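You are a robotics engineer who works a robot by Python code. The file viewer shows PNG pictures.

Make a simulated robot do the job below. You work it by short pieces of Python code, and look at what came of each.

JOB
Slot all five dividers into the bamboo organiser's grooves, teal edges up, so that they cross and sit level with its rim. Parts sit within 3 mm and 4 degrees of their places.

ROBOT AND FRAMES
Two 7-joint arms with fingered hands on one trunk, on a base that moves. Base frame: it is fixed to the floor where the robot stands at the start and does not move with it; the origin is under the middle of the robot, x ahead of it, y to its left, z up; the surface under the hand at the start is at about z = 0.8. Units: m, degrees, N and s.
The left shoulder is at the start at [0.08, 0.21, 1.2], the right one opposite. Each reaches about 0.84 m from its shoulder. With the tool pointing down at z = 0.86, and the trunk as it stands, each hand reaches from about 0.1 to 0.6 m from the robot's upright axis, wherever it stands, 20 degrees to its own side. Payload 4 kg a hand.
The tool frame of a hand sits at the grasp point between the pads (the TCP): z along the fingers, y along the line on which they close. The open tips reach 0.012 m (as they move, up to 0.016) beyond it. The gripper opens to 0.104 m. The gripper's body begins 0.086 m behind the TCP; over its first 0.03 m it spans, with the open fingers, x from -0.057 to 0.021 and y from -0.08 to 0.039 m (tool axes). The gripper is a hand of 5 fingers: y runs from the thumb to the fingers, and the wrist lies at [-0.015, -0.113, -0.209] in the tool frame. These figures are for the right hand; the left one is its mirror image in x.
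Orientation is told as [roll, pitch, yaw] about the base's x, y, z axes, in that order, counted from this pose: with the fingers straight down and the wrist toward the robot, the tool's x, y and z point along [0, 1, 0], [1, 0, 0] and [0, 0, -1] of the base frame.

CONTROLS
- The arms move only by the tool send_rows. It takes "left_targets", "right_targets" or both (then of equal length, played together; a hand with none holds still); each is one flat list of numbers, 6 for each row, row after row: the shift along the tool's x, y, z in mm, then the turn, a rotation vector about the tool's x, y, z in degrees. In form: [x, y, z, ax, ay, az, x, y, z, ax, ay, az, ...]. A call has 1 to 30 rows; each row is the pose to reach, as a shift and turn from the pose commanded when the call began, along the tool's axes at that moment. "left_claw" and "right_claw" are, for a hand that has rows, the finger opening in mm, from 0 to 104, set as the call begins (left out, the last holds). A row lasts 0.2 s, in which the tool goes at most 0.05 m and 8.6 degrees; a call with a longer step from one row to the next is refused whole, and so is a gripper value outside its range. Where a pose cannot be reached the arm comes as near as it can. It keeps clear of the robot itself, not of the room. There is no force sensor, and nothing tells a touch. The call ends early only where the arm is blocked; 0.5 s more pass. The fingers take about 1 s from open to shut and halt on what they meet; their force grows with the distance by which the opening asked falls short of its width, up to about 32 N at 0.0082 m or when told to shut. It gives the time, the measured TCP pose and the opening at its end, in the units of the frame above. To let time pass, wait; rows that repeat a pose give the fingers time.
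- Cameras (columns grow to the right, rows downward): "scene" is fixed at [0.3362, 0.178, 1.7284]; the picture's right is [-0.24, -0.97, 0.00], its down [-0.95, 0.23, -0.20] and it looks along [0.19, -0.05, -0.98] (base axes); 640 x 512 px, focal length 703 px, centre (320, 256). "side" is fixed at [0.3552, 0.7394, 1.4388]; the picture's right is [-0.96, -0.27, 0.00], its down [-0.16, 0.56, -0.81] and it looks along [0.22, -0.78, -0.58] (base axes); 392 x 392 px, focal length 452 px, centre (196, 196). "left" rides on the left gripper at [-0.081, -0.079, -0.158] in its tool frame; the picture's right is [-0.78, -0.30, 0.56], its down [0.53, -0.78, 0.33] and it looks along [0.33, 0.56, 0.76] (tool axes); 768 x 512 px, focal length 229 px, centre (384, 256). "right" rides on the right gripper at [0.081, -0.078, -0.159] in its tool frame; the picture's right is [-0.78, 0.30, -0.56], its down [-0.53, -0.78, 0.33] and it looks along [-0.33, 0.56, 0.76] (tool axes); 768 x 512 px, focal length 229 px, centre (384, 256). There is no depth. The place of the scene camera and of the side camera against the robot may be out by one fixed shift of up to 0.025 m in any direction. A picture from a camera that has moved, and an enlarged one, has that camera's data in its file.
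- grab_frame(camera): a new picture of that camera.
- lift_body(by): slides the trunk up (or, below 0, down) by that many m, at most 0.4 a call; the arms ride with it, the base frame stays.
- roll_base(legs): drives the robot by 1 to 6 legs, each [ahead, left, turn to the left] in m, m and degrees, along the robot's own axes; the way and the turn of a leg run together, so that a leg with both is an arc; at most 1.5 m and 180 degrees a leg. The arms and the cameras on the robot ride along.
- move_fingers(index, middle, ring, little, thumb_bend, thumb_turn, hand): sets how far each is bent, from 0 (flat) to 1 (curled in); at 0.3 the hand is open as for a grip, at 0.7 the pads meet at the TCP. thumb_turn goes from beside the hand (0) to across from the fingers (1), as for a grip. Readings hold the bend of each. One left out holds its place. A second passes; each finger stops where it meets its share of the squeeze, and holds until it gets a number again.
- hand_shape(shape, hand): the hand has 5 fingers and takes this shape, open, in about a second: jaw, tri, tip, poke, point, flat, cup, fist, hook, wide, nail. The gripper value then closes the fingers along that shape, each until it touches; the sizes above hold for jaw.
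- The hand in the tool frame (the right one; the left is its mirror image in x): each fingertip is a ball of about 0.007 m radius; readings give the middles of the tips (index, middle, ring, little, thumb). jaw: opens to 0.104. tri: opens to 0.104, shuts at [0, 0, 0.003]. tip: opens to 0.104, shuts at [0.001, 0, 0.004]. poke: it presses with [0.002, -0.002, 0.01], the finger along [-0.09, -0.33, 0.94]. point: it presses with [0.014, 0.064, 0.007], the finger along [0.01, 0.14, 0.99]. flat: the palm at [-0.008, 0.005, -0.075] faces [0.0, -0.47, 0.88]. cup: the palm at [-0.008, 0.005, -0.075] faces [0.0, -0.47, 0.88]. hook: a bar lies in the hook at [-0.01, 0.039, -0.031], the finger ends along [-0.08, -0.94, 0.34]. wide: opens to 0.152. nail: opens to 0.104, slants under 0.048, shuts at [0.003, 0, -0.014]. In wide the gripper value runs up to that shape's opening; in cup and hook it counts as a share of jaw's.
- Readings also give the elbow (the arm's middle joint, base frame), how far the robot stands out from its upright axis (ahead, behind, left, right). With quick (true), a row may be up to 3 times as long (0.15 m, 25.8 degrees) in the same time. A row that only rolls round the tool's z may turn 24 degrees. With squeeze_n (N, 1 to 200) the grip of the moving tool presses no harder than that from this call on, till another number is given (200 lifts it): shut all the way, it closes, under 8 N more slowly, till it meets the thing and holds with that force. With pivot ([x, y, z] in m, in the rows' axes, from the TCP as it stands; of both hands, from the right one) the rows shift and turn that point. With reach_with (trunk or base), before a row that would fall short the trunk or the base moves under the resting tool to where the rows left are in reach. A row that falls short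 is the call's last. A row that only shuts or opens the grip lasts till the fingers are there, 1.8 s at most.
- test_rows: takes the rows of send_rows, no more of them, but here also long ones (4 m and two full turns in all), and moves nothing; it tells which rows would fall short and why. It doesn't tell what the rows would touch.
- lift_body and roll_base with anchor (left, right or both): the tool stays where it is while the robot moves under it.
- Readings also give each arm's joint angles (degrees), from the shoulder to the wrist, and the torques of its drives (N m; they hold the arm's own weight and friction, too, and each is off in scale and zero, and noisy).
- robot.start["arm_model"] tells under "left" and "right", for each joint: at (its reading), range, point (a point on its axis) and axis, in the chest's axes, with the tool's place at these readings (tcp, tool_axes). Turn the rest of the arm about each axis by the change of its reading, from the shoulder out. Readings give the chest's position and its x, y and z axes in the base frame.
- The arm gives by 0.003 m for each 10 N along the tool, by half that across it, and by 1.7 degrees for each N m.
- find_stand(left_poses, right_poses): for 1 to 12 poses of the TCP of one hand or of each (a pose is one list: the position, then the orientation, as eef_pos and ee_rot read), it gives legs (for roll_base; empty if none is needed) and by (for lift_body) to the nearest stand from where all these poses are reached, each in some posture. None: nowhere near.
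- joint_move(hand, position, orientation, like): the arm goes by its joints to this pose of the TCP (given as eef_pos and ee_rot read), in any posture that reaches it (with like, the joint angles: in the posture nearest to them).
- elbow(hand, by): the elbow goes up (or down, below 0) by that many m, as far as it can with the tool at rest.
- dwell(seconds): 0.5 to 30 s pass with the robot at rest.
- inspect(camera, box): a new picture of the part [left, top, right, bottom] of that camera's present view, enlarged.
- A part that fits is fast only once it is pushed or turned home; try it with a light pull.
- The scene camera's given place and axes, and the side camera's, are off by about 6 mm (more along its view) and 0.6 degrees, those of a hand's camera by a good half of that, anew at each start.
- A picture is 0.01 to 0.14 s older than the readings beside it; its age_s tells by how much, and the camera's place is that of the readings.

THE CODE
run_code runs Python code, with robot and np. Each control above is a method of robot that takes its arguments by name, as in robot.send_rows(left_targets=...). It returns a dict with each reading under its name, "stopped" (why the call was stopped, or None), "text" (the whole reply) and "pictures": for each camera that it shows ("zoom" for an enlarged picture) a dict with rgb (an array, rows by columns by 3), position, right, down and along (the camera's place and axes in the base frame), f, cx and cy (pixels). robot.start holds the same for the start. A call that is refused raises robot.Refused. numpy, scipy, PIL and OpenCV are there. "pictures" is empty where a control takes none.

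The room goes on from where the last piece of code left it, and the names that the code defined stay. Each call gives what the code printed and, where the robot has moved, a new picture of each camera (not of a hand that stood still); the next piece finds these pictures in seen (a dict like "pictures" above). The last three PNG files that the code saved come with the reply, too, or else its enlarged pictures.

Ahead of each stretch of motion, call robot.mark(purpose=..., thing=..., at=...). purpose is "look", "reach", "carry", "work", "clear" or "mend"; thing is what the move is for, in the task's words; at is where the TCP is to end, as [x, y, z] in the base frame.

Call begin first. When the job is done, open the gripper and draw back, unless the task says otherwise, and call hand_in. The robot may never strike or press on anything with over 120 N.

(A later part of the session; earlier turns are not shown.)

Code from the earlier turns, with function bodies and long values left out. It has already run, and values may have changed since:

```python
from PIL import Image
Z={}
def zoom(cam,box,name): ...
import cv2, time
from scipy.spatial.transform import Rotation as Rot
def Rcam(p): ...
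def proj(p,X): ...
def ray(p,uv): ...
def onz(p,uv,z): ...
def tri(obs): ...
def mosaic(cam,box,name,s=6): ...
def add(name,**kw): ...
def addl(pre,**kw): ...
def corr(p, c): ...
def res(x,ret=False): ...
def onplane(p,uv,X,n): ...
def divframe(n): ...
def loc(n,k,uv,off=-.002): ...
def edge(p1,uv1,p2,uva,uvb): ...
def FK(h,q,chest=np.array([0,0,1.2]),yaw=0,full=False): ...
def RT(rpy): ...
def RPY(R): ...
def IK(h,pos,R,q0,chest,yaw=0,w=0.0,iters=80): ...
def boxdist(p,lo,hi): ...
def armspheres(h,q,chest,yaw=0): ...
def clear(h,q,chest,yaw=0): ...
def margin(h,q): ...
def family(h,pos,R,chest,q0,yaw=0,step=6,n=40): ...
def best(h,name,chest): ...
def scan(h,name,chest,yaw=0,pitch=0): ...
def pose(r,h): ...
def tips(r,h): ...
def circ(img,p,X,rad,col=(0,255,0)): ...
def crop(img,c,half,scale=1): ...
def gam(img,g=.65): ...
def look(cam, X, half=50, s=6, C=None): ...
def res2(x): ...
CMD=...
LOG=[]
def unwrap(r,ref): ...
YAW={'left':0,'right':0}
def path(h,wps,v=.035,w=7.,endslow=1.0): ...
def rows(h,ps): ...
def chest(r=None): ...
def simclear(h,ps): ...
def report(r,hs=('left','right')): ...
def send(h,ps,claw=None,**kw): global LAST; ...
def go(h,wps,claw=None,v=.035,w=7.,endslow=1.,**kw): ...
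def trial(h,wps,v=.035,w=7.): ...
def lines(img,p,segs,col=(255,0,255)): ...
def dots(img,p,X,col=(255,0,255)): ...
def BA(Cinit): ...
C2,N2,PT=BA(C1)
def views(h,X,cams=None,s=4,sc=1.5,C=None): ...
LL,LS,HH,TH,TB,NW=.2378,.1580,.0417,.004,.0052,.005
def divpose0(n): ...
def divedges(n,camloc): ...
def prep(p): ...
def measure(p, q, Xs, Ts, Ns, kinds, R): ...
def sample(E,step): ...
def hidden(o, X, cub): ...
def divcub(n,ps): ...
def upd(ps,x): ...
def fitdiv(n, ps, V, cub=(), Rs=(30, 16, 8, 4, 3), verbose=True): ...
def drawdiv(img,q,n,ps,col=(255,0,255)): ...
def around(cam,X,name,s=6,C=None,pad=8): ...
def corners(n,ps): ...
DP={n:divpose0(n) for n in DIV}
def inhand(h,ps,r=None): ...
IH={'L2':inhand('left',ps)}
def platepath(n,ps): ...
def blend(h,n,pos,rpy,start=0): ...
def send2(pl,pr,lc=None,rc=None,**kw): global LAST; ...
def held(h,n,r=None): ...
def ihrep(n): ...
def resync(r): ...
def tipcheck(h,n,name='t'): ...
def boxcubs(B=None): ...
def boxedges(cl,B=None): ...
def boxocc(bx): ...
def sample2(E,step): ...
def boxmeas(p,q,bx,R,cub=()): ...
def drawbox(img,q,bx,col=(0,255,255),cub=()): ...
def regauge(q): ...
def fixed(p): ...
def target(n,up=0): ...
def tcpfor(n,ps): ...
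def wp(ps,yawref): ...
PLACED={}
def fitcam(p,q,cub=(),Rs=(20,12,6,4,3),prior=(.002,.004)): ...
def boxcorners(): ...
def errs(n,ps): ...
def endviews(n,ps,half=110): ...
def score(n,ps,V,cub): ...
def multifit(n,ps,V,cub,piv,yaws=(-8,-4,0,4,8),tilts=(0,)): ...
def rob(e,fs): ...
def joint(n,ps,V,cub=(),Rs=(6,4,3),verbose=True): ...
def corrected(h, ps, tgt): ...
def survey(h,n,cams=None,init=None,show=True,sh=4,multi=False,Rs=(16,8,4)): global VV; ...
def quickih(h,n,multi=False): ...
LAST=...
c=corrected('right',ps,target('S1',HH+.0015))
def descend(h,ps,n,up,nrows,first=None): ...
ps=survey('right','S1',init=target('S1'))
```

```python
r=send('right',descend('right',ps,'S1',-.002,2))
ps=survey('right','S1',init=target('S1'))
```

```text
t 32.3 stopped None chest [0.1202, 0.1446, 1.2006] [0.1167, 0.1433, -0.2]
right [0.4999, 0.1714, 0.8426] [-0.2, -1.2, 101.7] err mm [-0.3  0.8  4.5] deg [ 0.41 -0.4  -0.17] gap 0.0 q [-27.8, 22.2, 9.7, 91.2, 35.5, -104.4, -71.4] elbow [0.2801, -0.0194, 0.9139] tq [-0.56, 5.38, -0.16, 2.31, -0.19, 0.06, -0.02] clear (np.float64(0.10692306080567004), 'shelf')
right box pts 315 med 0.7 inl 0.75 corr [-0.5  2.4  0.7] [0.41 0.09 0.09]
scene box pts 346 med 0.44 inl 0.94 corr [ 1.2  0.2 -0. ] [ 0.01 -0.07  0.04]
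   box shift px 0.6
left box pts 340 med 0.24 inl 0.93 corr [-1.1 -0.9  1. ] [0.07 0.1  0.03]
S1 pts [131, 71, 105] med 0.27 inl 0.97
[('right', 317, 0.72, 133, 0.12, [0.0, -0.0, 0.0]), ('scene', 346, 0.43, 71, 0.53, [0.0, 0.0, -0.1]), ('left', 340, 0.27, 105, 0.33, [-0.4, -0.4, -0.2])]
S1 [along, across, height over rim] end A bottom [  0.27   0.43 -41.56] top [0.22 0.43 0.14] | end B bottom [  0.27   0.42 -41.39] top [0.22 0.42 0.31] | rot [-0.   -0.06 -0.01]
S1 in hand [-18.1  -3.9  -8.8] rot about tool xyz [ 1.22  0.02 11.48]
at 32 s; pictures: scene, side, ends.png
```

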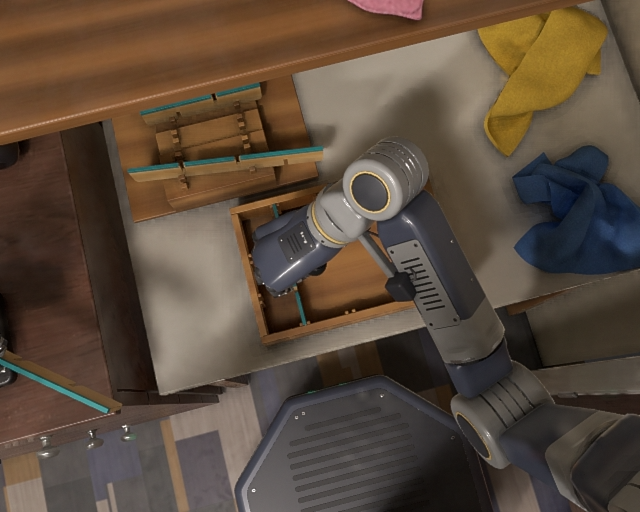

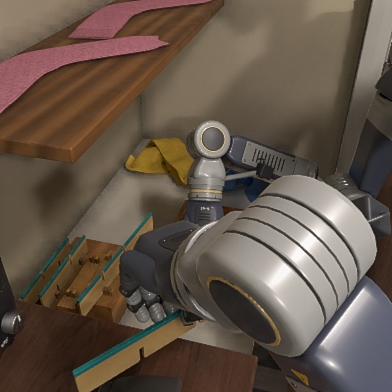

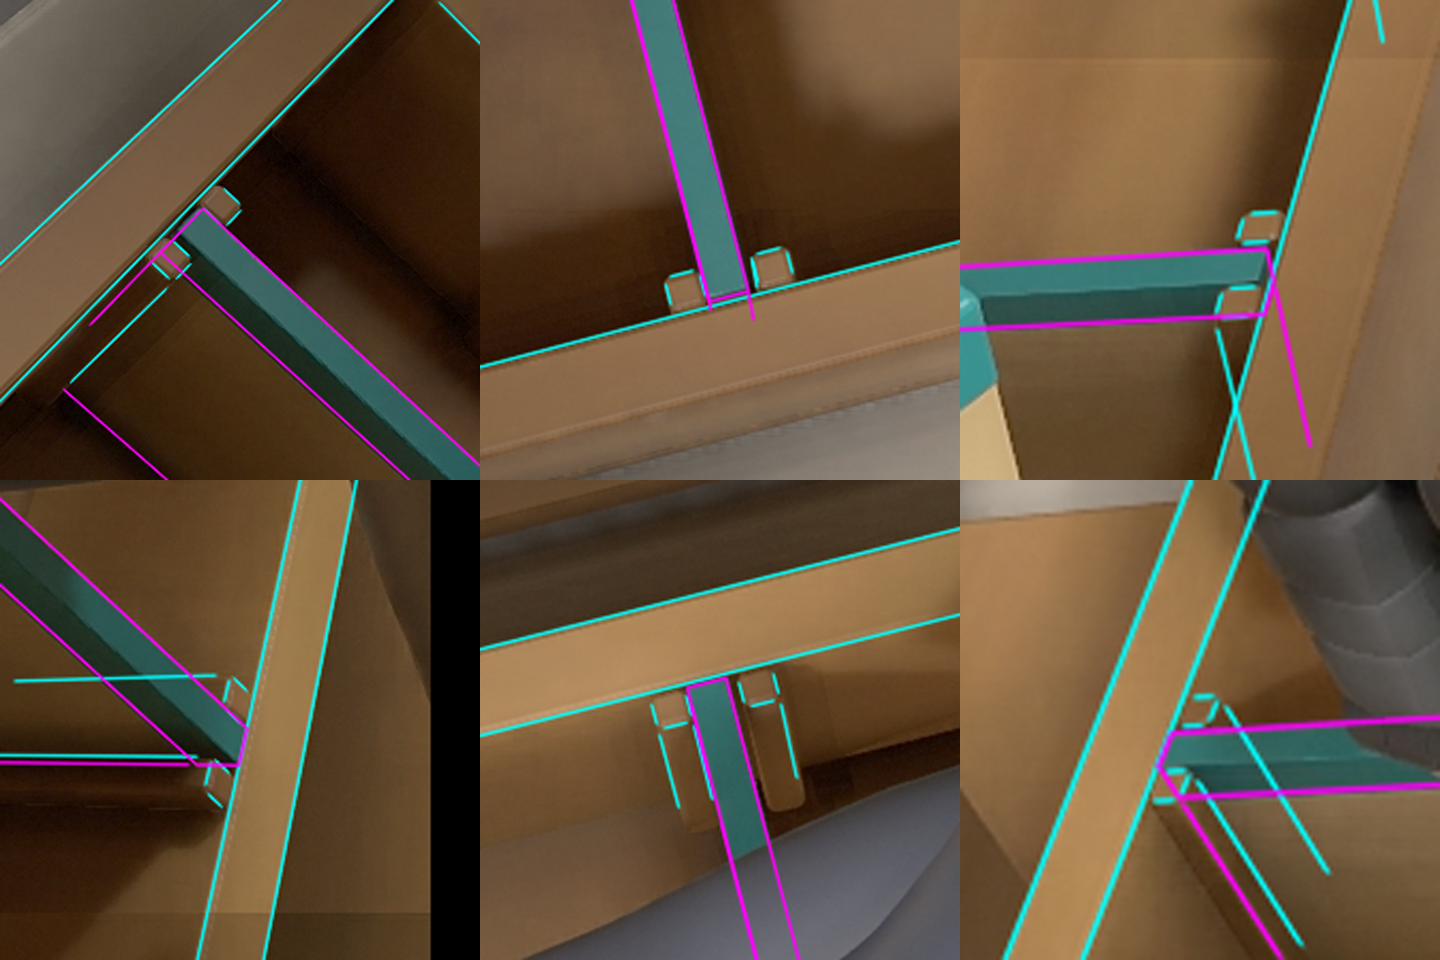

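```python
home=CMD['right']
r=send('right',[(home[0]+[0,0,.003],home[1]),(home[0]+[0,0,.006],home[1])])
ps=survey('right','S1',init=target('S1'))
```

```text
t 33.1 stopped None chest [0.1192, 0.1444, 1.1997] [0.1167, 0.1433, -0.2]
right [0.499, 0.1714, 0.8424] [0.0, -1.0, 101.7] err mm [-1.2  0.8 -1.7] deg [ 0.17 -0.24 -0.16] gap 0.0 q [-27.8, 22.3, 9.6, 91.4, 35.4, -104.9, -71.1] elbow [0.2801, -0.0194, 0.9139] tq [-0.33, 8.26, 0.4, 5.43, 0.81, 0.21, 0.05] clear (np.float64(0.10692829015537836), 'shelf')
right box pts 322 med 0.67 inl 0.72 corr [-1.   2.7  0.2] [0.19 0.12 0.08]
scene box pts 345 med 0.4 inl 0.91 corr [ 1.   0.2 -0. ] [ 0.02 -0.06  0.04]
   box shift px 0.6
left box pts 342 med 0.24 inl 0.96 corr [-1.2 -0.9  1.1] [0.06 0.12 0.04]
S1 pts [142, 76, 100] med 0.24 inl 0.93
[('right', 323, 0.73, 142, 0.09, [-0.0, -0.0, 0.0]), ('scene', 344, 0.4, 70, 0.6, [0.0, 0.0, -0.0]), ('left', 341, 0.28, 99, 0.34, [-0.3, -0.4, -0.2])]
S1 [along, across, height over rim] end A bottom [ -0.54   0.23 -41.56] top [-0.63 -0.17  0.14] | end B bottom [ -0.54   0.61 -41.21] top [-0.63  0.21  0.48] | rot [ 0.55 -0.12  0.14]
S1 in hand [-18.1  -4.3  -9.2] rot about tool xyz [ 0.46 -0.28 11.34]
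at 33 s; pictures: scene, side, ends.png
```

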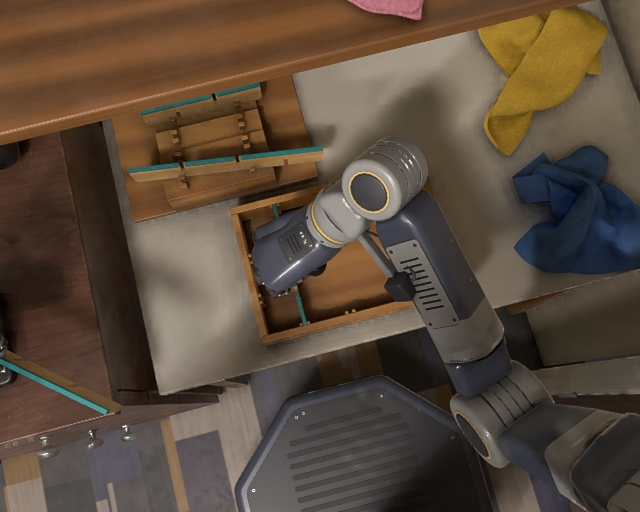

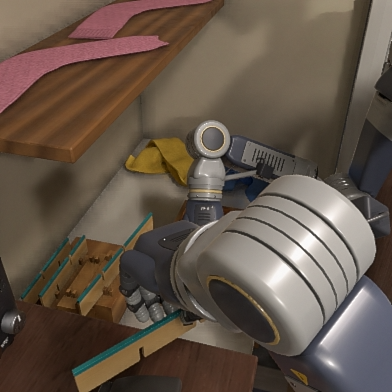

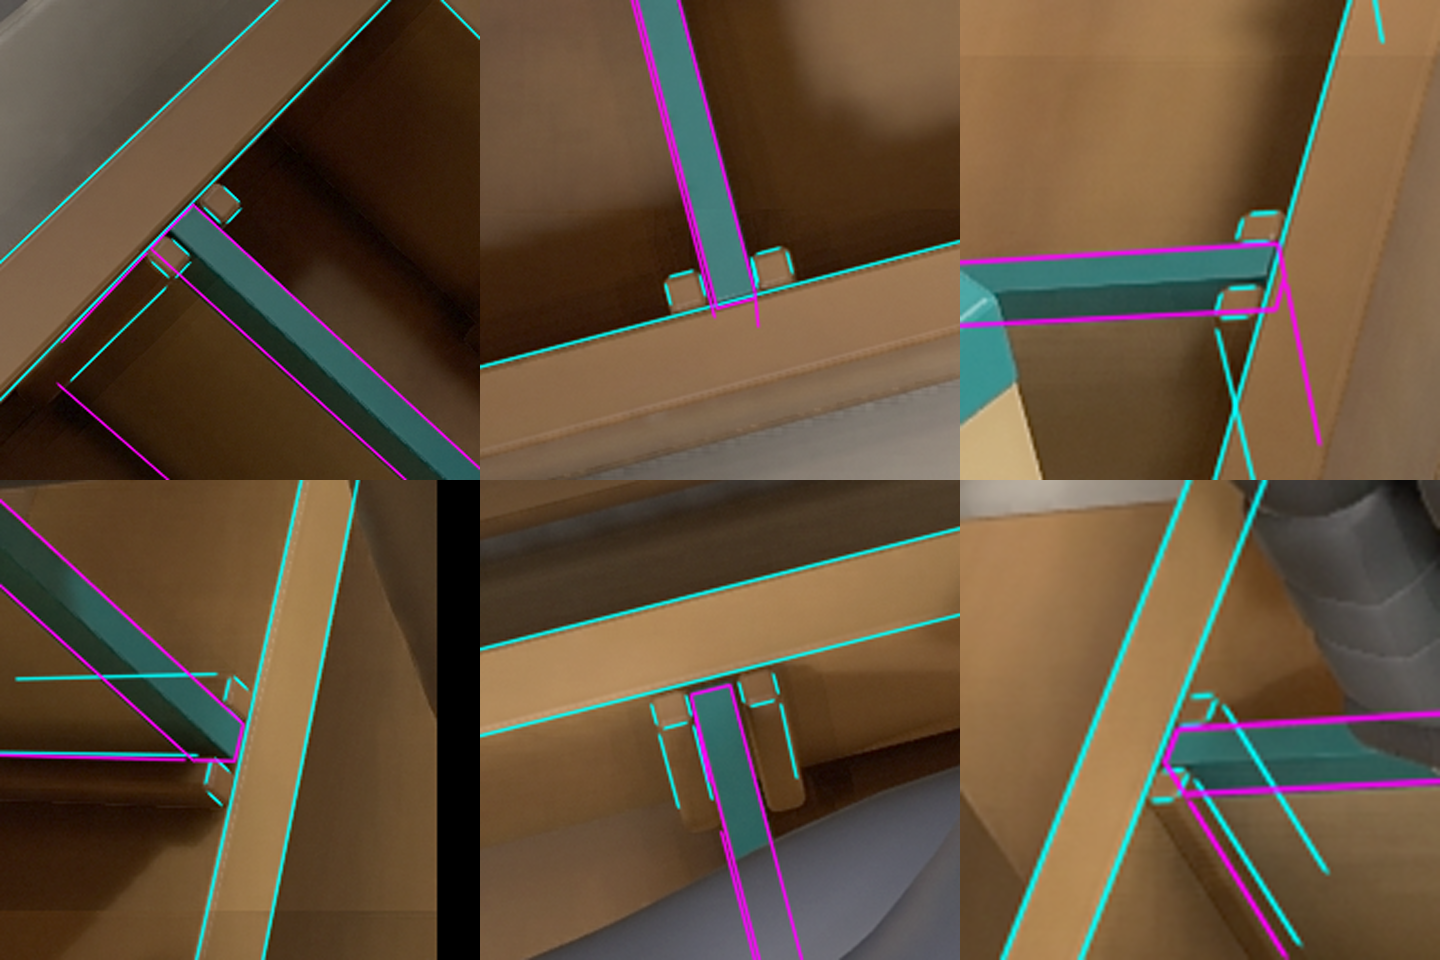

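```python
PLACED['S1']=ps;quickih('left','L2')
for h,c_,rr_ in LOG[3:]: print(rr_['time_s'],rr_['left_eef_pos'],rr_['left_ee_rot'],rr_['left_finger_gap'],np.array(rr_['left_fingertips'])[[0,1,2,4]].ravel()*1000)
print(DP['L1'])
```

```text
L2 in hand [-3.8  0.7 -2.9] rot about tool xyz [ 2.36 -1.22 -6.59]
15.0 [0.459, 0.4533, 1.084] [0.0, -8.0, -45.3] 0.0012 [-6.4  6.8  4.6 11.8  6.5  3.5 26.6  6.2  0.3  0.  -5.8  1.7]
17.4 [0.4588, 0.4535, 1.0839] [0.0, -8.0, -45.3] 0.0021 [-6.4  6.8  4.6 11.8  6.5  3.5 26.6  6.2  0.3 -1.1 -7.5  1.4]
18.9 [0.4589, 0.4535, 1.0839] [-0.1, -8.0, -45.3] 0.0021 [-6.4  6.8  4.6 11.8  6.5  3.5 26.6  6.2  0.3 -1.1 -7.5  1.4]
20.0 [0.4591, 0.4535, 1.0838] [-0.1, -8.0, -45.3] 0.0003 [-6.7  7.3  4.4 11.8  6.5  3.5 26.6  6.2  0.3 -1.3 -6.6  1.9]
24.3 [0.459, 0.4535, 1.0839] [-0.1, -8.0, -45.3] 0.0009 [-7.2  7.1  2.8 11.8  6.5  3.5 28.6  6.5  0.8 -1.3 -6.6  1.9]
25.8 [0.4588, 0.4535, 1.084] [0.0, -8.0, -45.3] 0.0009 [-6.8  7.9  3.9 11.8  6.5  3.5 28.6  6.5  0.8 -1.3 -6.6  1.9]
26.3 [0.4588, 0.4535, 1.084] [0.0, -8.0, -45.3] 0.0015 [-7.1  6.6  2.9 10.5  5.7  2.8 26.6  5.1  1.1 -1.3 -6.6  1.9]
29.3 [0.4587, 0.4534, 1.084] [0.0, -8.0, -45.3] 0.0009 [-6.   6.8  4.  10.5  5.7  2.8 26.6  5.1  1.1 -0.1 -6.8  1.8]
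30.4 [0.4589, 0.4535, 1.0839] [-0.1, -8.0, -45.3] 0.0011 [-3.8  7.7  3.8 10.5  5.7  2.8 26.6  5.1  1.1 -0.1 -6.8  1.8]
31.7 [0.4588, 0.4535, 1.084] [0.0, -8.0, -45.3] 0.0011 [-3.8  7.7  3.8 10.5  5.7  2.8 26.6  5.1  1.1 -0.1 -6.8  1.8]
32.3 [0.4585, 0.4534, 1.084] [0.0, -8.1, -45.3] 0.0011 [-3.8  7.7  3.8 10.5  5.7  2.8 26.6  5.1  1.1 -0.1 -6.8  1.8]
33.1 [0.4587, 0.4529, 1.0839] [0.0, -8.0, -45.3] 0.0011 [-3.8  7.7  3.8 10.5  5.7  2.8 26.6  5.1  1.1 -0.1 -6.8  1.8]
(array([0.65221099, 0.21466403, 0.90339639]), array([[-0.13133799,  0.99132541, -0.00492531],
       [-0.99133764, -0.13133558,  0.00081218],
       [ 0.00015827,  0.00498932,  0.99998754]]))
at 33 s; pictures: 507_zoom.png, 508_zoom.png, 509_zoom.png
```

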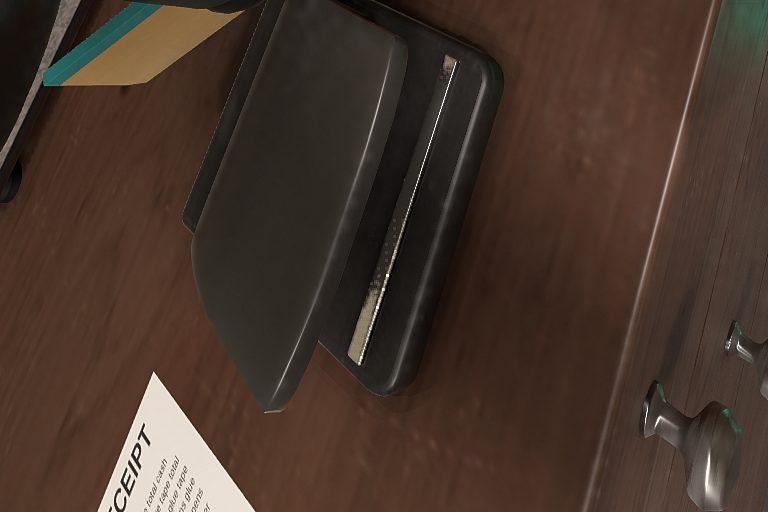

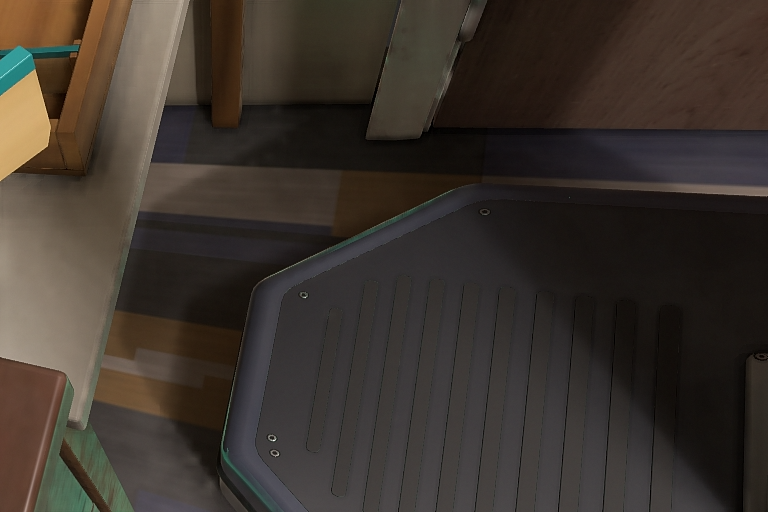

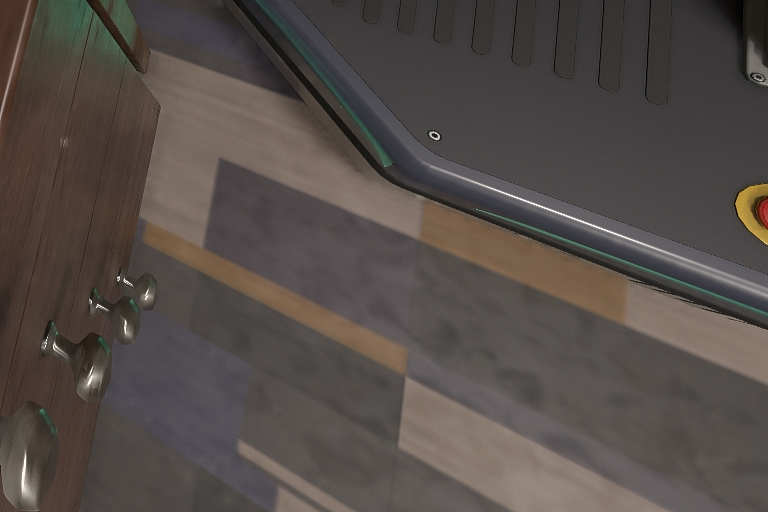

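```python
robot.mark(purpose='clear',thing='short divider with two top notches',at=[.50,.172,.875])
r=send('right',[(CMD['right'][0]-[0,0,.001],CMD['right'][1])],claw=16)
del IH['S1']
wps=[([.501,.172,.872],[0,-1.5,101]),([.575,.195,.935],[0,-5,52]),([.645,.218,.936],[0,-4,2]),([.6537,.220,.917],[0,-2.5,-4.5]),([.6537,.220,.8955],[0,-2.5,-4.5])]
ps_,Q=trial('right',wps,v=.028,w=7.5);print(Q.round(3))
```

```text
t 33.8 stopped None chest [0.1191, 0.1445, 1.1998] [0.1167, 0.1433, -0.2]
right [0.4998, 0.1701, 0.8438] [0.0, -1.0, 101.7] err mm [-0.4 -0.5  0.7] deg [ 0.17 -0.24 -0.16] gap 0.0039 q [-27.7, 22.3, 9.7, 91.4, 35.4, -104.9, -71.2] elbow [0.2801, -0.0194, 0.9139] tq [0.26, 8.24, 0.55, 4.88, 0.73, 0.28, -0.05] clear (np.float64(0.10674284637771733), 'shelf')
19 rows
[(101, 'shelf', 10, np.float64(0.0)), (82, 'shelf', 8, np.float64(0.0)), (69, 'shelf', 9, np.float64(0.0)), (63, 'shelf', 12, np.float64(0.0)), (62, 'shelf', 15, np.float64(0.0)), (62, 'shelf', 18, np.float64(0.0)), (64, 'shelf', 21, np.float64(0.0)), (66, 'shelf', 24, np.float64(0.0)), (69, 'shelf', 26, np.float64(0.0)), (72, 'shelf', 27, np.float64(0.0)), (73, 'shelf', 28, np.float64(0.0)), (72, 'shelf', 28, np.float64(0.0)), (70, 'shelf', 28, np.float64(0.0)), (66, 'shelf', 27, np.float64(0.0)), (61, 'shelf', 26, np.float64(0.0)), (54, 'shelf', 25, np.float64(0.0)), (58, 'shelf', 26, np.float64(0.0)), (67, 'shelf', 28, np.float64(0.0)), (71, 'shelf', 29, np.float64(0.0))] [-37.  39.  -6.  76. -24. -86.  42.]
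every row is in reach
right fingertips at the last pose, as now bent (base frame): [[0.67, 0.226, 0.893], [0.665, 0.207, 0.893], [0.662, 0.192, 0.897], [0.662, 0.177, 0.909], [0.638, 0.221, 0.893]]
[[  0.5     0.171   0.851   0.185  -1.016 101.792]
 [  0.501   0.172   0.873   0.     -1.545 100.892]
 [  0.511   0.176   0.895   0.     -2.476  94.4  ]
 [  0.522   0.179   0.907   0.     -3.166  87.12 ]
 [  0.533   0.183   0.916   0.     -3.743  79.83 ]
 [  0.544   0.186   0.924   0.     -4.232  72.534]
 [  0.555   0.189   0.93    0.     -4.63   65.232]
 [  0.566   0.192   0.934   0.     -4.909  57.925]
 [  0.577   0.196   0.935   0.     -4.999  50.613]
 [  0.588   0.199   0.935   0.     -4.973  43.3  ]
 [  0.598   0.203   0.936   0.     -4.911  35.988]
 [  0.608   0.206   0.936   0.     -4.816  28.675]
 [  0.618   0.21    0.936   0.     -4.683  21.364]
 [  0.629   0.213   0.936   0.     -4.5    14.053]
 [  0.639   0.216   0.936   0.     -4.242   6.745]
 [  0.648   0.219   0.933   0.     -3.614  -0.53 ]
 [  0.654   0.22    0.914   0.     -2.5    -4.5  ]
 [  0.654   0.22    0.9     0.     -2.5    -4.5  ]
 [  0.654   0.22    0.896   0.     -2.5    -4.5  ]]
at 34 s; pictures: scene, right, side
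```

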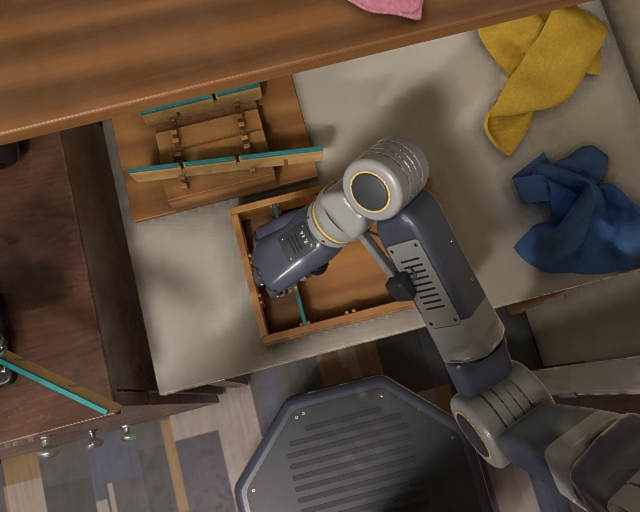

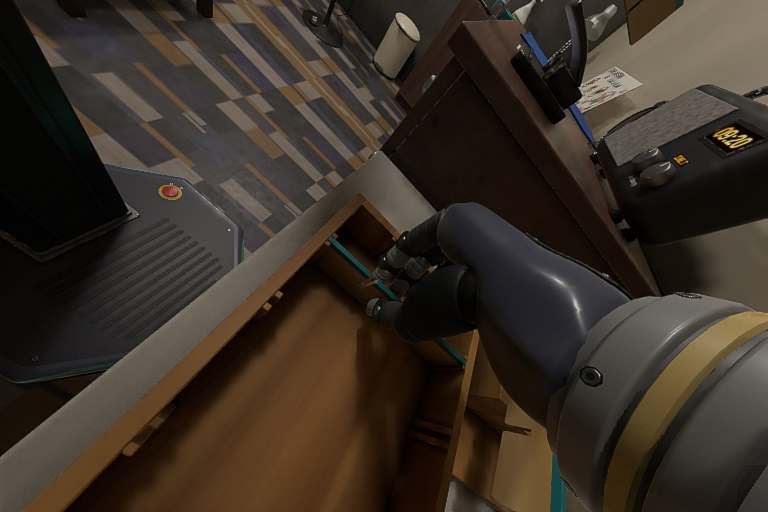

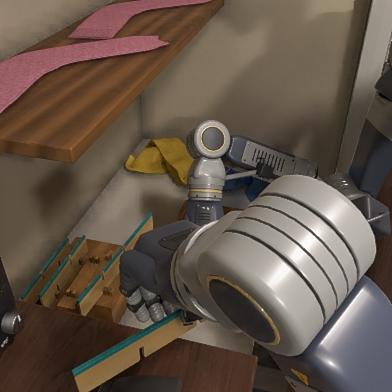

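```python
def approach(h,wps,final,nd=3,**kw):
    ps,Q=path(h,wps,**kw);p1,R1=ps[-1]
    for k in ([.4,.8,1] if nd==3 else np.arange(1,nd+1)/nd): ps.append((p1+(np.array(final)-p1)*k,R1))
    return ps,Q
wps=[([.501,.172,.872],[0,-1.5,101]),([.575,.195,.935],[0,-5,52]),([.643,.218,.936],[0,-4,2]),([.6537,.220,.921],[0,-2.5,-4.5])]
ps_,Q=approach('right',wps,[.6537,.220,.8955],v=.028,w=7.5,endslow=0)
robot.mark(purpose='reach',thing='long divider with two top notches',at=[.653,.220,.896])
r=send('right',ps_);YAW['right']=-4.5
ps=tipcheck('right','L1');print('plate in tool',(inhand('right',ps)[0]*1000).round(1));quickih('left','L2')
```

```text
t 38.4 stopped None chest [0.1194, 0.1448, 1.1999] [0.1167, 0.1433, -0.2]
right [0.6528, 0.2213, 0.8961] [-0.3, -2.7, -4.4] err mm [-0.9  1.3  0.6] deg [-0.31 -0.18  0.09] gap 0.0153 q [-46.7, 38.8, 9.6, 77.2, -31.5, -83.7, 36.2] elbow [0.3101, 0.0583, 0.9545] tq [-0.11, 11.66, -0.58, 5.39, -0.49, 0.78, 0.03] clear (np.float64(0.07204861982781507), 'shelf')
L1 pts [250] med 0.58 inl 0.99
seen minus map [ 0.  -0.7  0.8] [ 0.96 -0.34  0.69]
plate in tool [-7.4  0.4 -8.1]
L2 in hand [-4.2 -0.  -2.6] rot about tool xyz [ 2.83 -0.97 -4.99]
at 38 s; pictures: scene, right, side, a.png
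```

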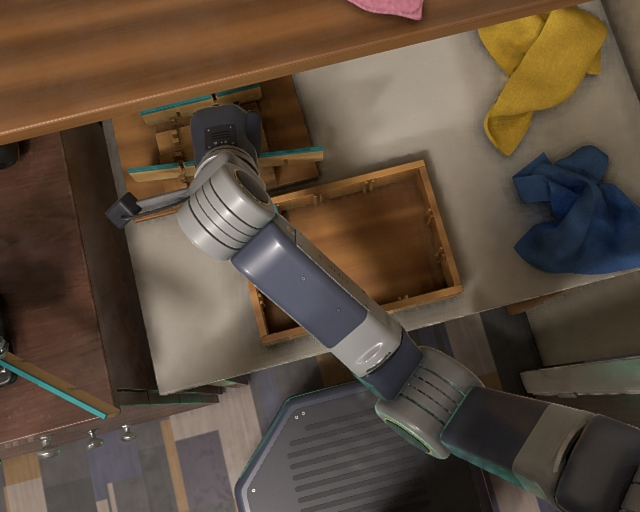

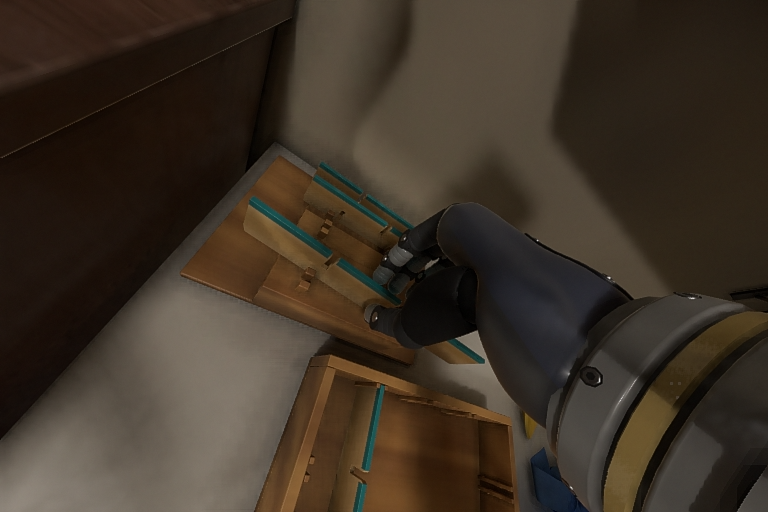

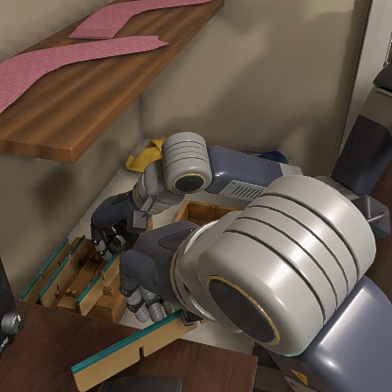

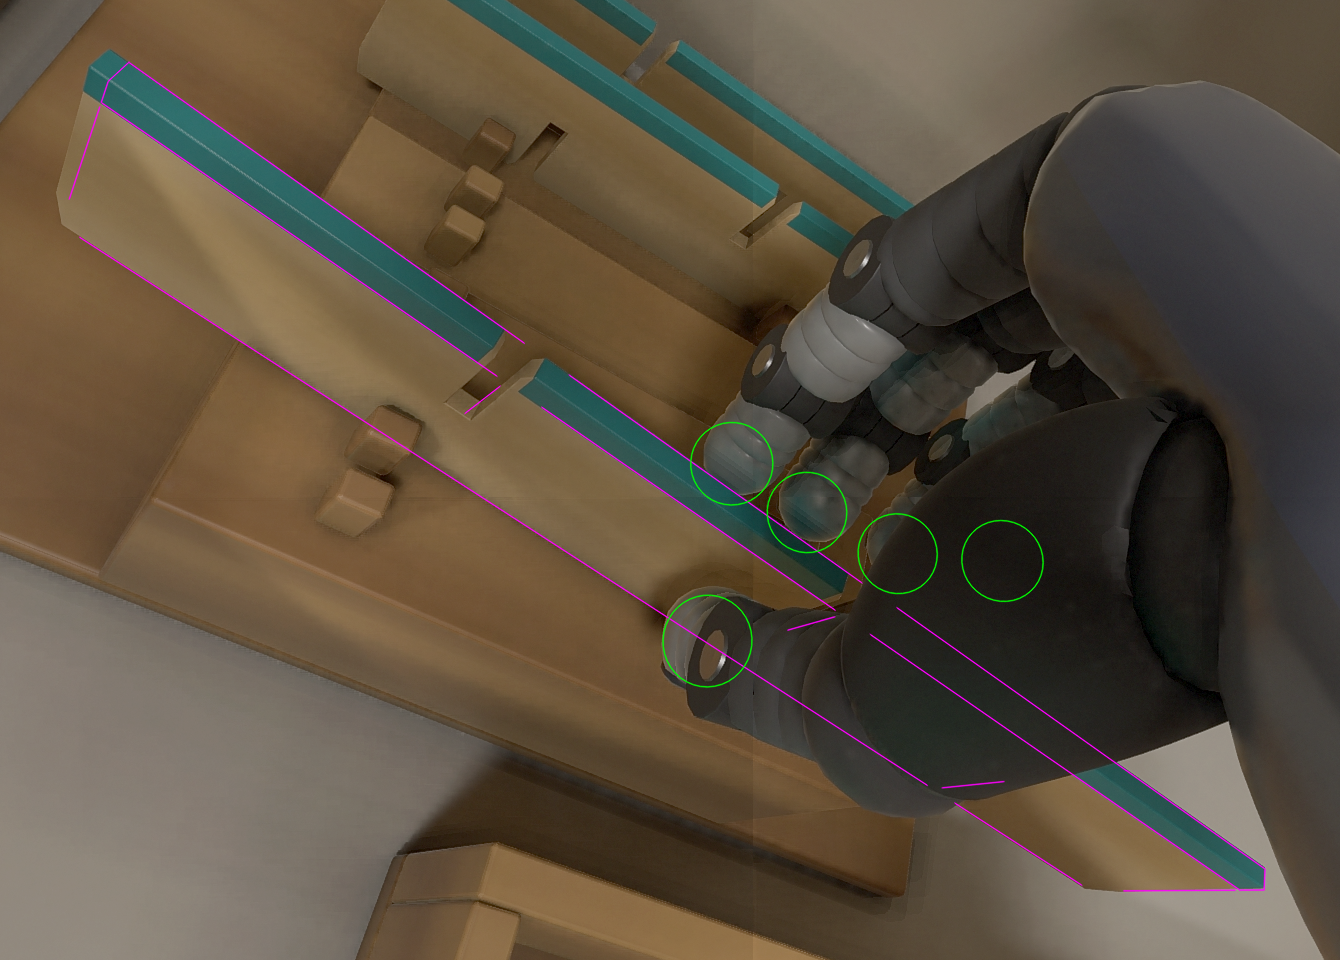

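```python
a=Z['a'];C2['right']=C2['right']+np.r_[.0005,.002,.0004,np.radians([.3,.08,.1])]
q=corr(a,C2['right']);best=None
for dx in(-.004,0,.004):
    p1=fitdiv('L1',(DP['L1'][0]+DP['L1'][1][:,0]*dx,DP['L1'][1]),[(a,q)],(),Rs=(30,16,8,4,3),verbose=False);sc=score('L1',p1,[(a,q)],());print(sc,((p1[0]-DP['L1'][0])*1000).round(1))
    if best is None or sc>best[0]: best=(sc,p1)
ps=best[1];print('plate in tool',(inhand('right',ps)[0]*1000).round(1),np.degrees(Rot.from_matrix(ps[1]@DP['L1'][1].T).as_rotvec()).round(2))
img=gam(a['rgb']);drawdiv(img,q,'L1',ps);circ(img,q,tips(LAST,'right'),.007);Image.fromarray(img).save('a.png')
p=look('left',CMD['right'][0],C=C2,s=6);img=gam(p['rgb']);q=corr(p,C2['left']);circ(img,q,tips(r,'right'),.007);drawdiv(img,q,'L1',DP['L1']);Image.fromarray(cv2.resize(img,None,fx=1.6,fy=1.6,interpolation=cv2.INTER_CUBIC)).save('t.png')
```

```text
263 [0.2 1.2 0.3]
263 [0.2 1.2 0.3]
247 [-0.4 -1.9  0.4]
plate in tool [-5.5  0.4 -7.6] [ 0.01 -0.3   0.14]
at 38 s; pictures: a.png, t.png
```

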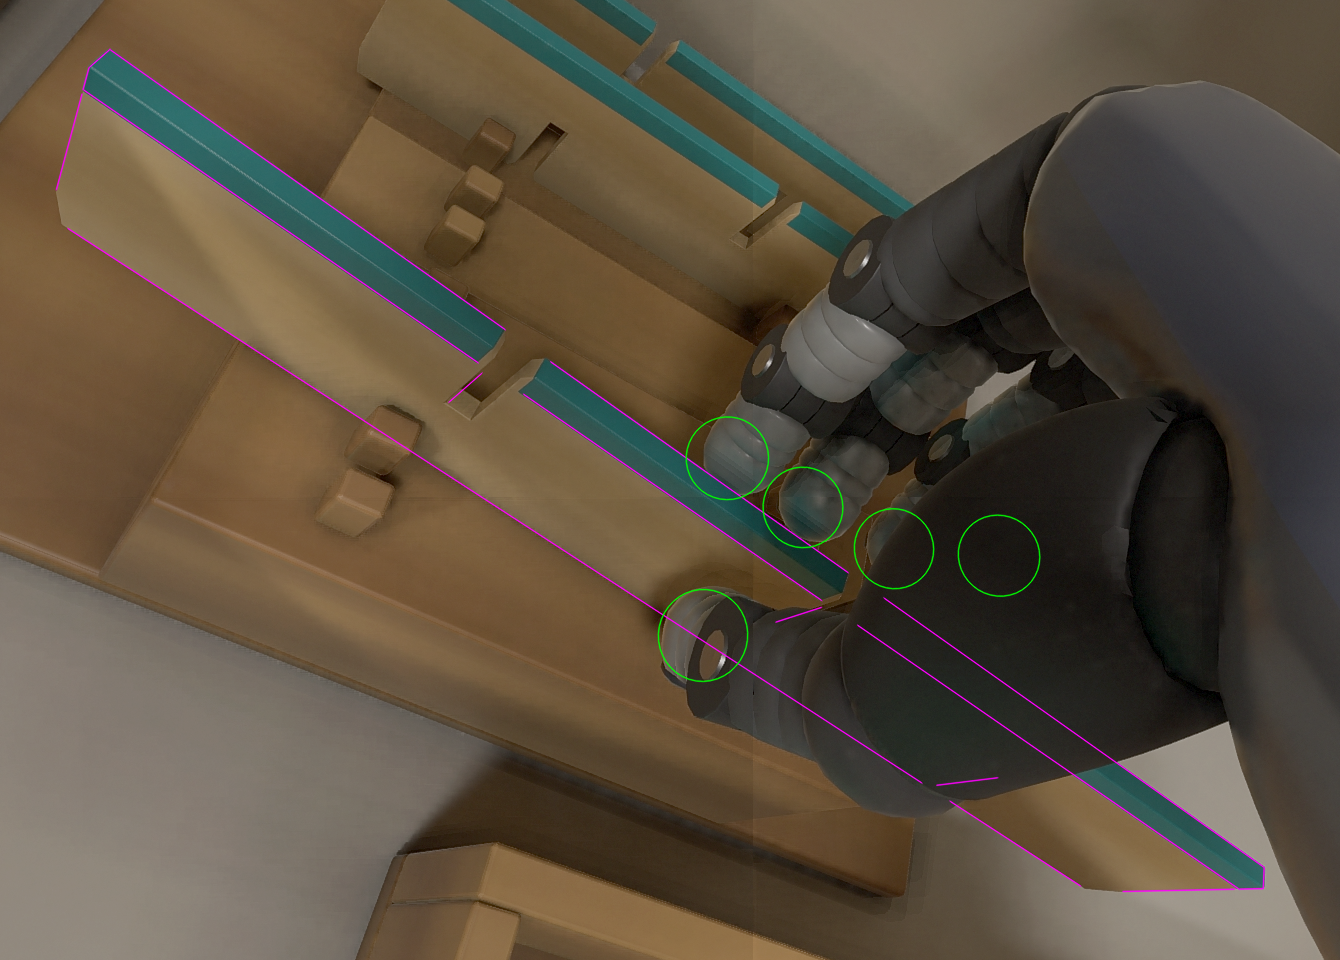

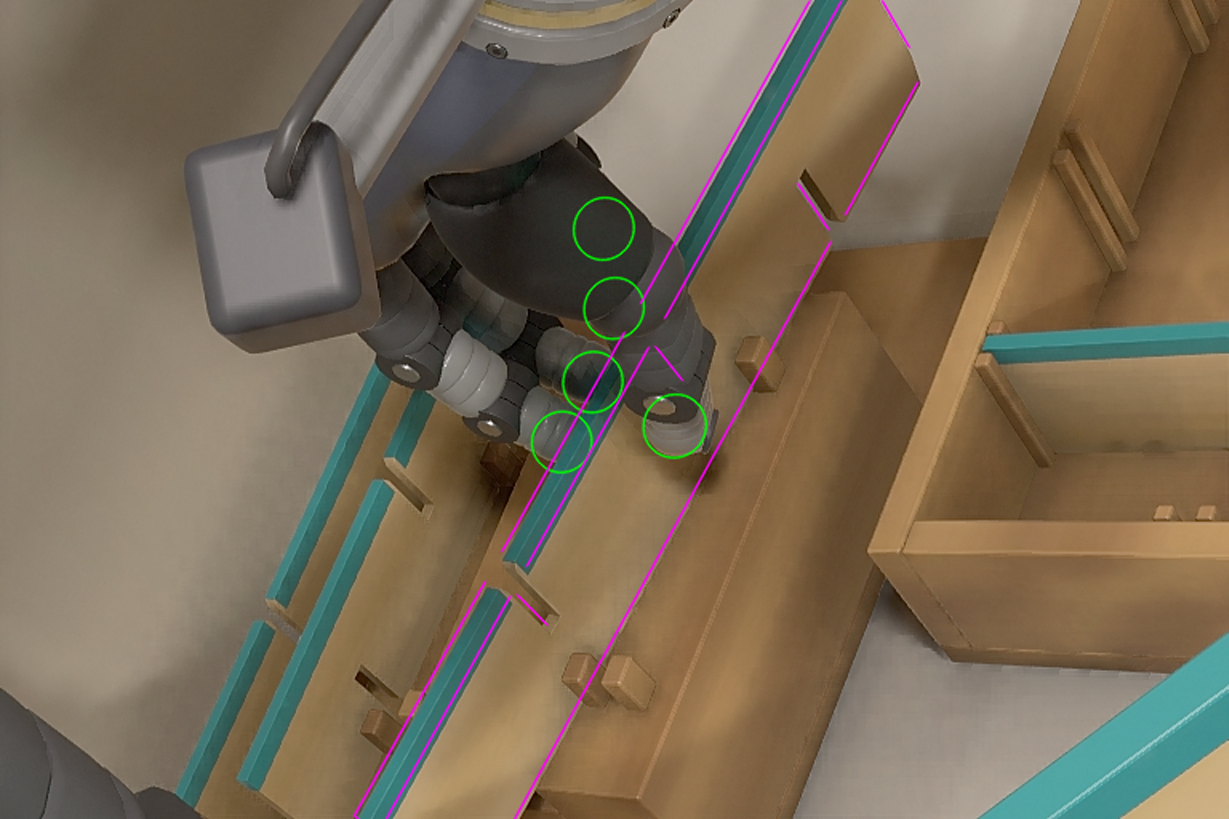

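```python
r=send('right',[CMD['right']],claw=0,squeeze_n=15)
a=around('right',corners('L1',DP['L1']),'a',s=4,pad=20);q=corr(a,C2['right'])
ps=multifit('L1',ps,[(a,q)],(),pose(r,'right')[0],yaws=(-4,-2,0));IH['L1']=inhand('right',ps);ihrep('L1')
img=gam(a['rgb']);drawdiv(img,q,'L1',ps);Image.fromarray(img).save('a.png')
IH0=IH['L1']
IH['L1']=(np.array([-.0055,-.001,-.0075]),Rot.from_rotvec(np.radians([2.3,0,9])).as_matrix()@np.diag([-1,1,-1.]))
hv=wp(tcpfor('L1',target('L1',HH+.012)),189);print(hv)
wps=[([.6537,.220,.917],[0,-2.5,-4.5]),([.635,.21,.935],[0,-5,-2]),([.56,.16,.945],[0,-3,35]),([.50,.115,.945],[0,-2,100]),(hv[0]+[.002,.003,.03],hv[1]-[0,0,15]),hv]
ps_,Q=path('right',wps,v=.024,w=8.3);print(len(ps_));print(simclear('right',ps_))
sub=ps_[::2]+[ps_[-1]] if len(ps_)>30 else ps_
print(robot.test_rows(right_targets=rows('right',sub))['text'])
```

```text
t 39.5 stopped None chest [0.1197, 0.1448, 1.1998] [0.1167, 0.1433, -0.2]
right [0.6532, 0.2209, 0.8961] [-0.3, -2.8, -4.4] err mm [-0.5  0.9  0.6] deg [-0.32 -0.28  0.09] gap 0.0003 q [-46.6, 38.8, 9.6, 77.2, -31.5, -83.7, 36.1] elbow [0.3107, 0.0608, 0.9542] tq [-0.22, 11.55, -0.72, 5.63, -0.3, 0.71, 0.03] clear (np.float64(0.07158572525697834), 'shelf')
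L1 pts [302] med 0.31 inl 0.98
L1 in hand [-5.6  0.2 -8.3] rot about tool xyz [0.6  0.34 4.77]
(array([0.4841663 , 0.09315584, 0.89742869]), array([ -0.18039067,  -2.29054723, 189.22481355]))
28
([(66, 'shelf', 31, np.float64(0.0)), (55, 'shelf', 29, np.float64(0.0)), (69, 'shelf', 27, np.float64(0.0)), (79, 'shelf', 26, np.float64(0.0)), (85, 'shelf', 25, np.float64(0.0)), (90, 'shelf', 23, np.float64(0.0)), (93, 'shelf', 21, np.float64(0.0)), (95, 'shelf', 18, np.float64(0.0)), (94, 'shelf', 15, np.float64(0.0)), (91, 'shelf', 12, np.float64(0.0)), (84, 'shelf', 8, np.float64(0.0)), (76, 'shelf', 5, np.float64(0.0)), (66, 'shelf', 2, np.float64(0.0)), (55, 'shelf', 0, np.float64(0.1)), (43, 'shelf', 0, np.float64(0.0)), (30, 'shelf', 1, np.float64(0.0)), (19, 'shelf', 3, np.float64(0.0)), (10, 'shelf', 6, np.float64(0.0)), (3, 'shelf', 9, np.float64(0.0)), (0, 'shelf', 11, np.float64(0.0)), (0, 'shelf', 12, np.float64(0.0)), (1, 'shelf', 13, np.float64(0.0)), (4, 'shelf', 12, np.float64(0.0)), (8, 'shelf', 11, np.float64(0.0)), (13, 'shelf', 10, np.float64(0.0)), (23, 'shelf', 10, np.float64(0.0)), (32, 'shelf', 10, np.float64(0.0)), (34, 'shelf', 11, np.float64(0.0))], array([  11.25998516,   79.62457526,  -96.8869545 ,   72.60480404,  113.74143496, -104.17791224, -125.48771707]))
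every row is in reach
right fingertips at the last pose, as now bent (base frame): [[0.477, 0.086, 0.894], [0.475, 0.103, 0.894], [0.474, 0.12, 0.897], [0.472, 0.135, 0.91], [0.49, 0.093, 0.895]]
at 39 s; pictures: scene, right, side, a.png
```

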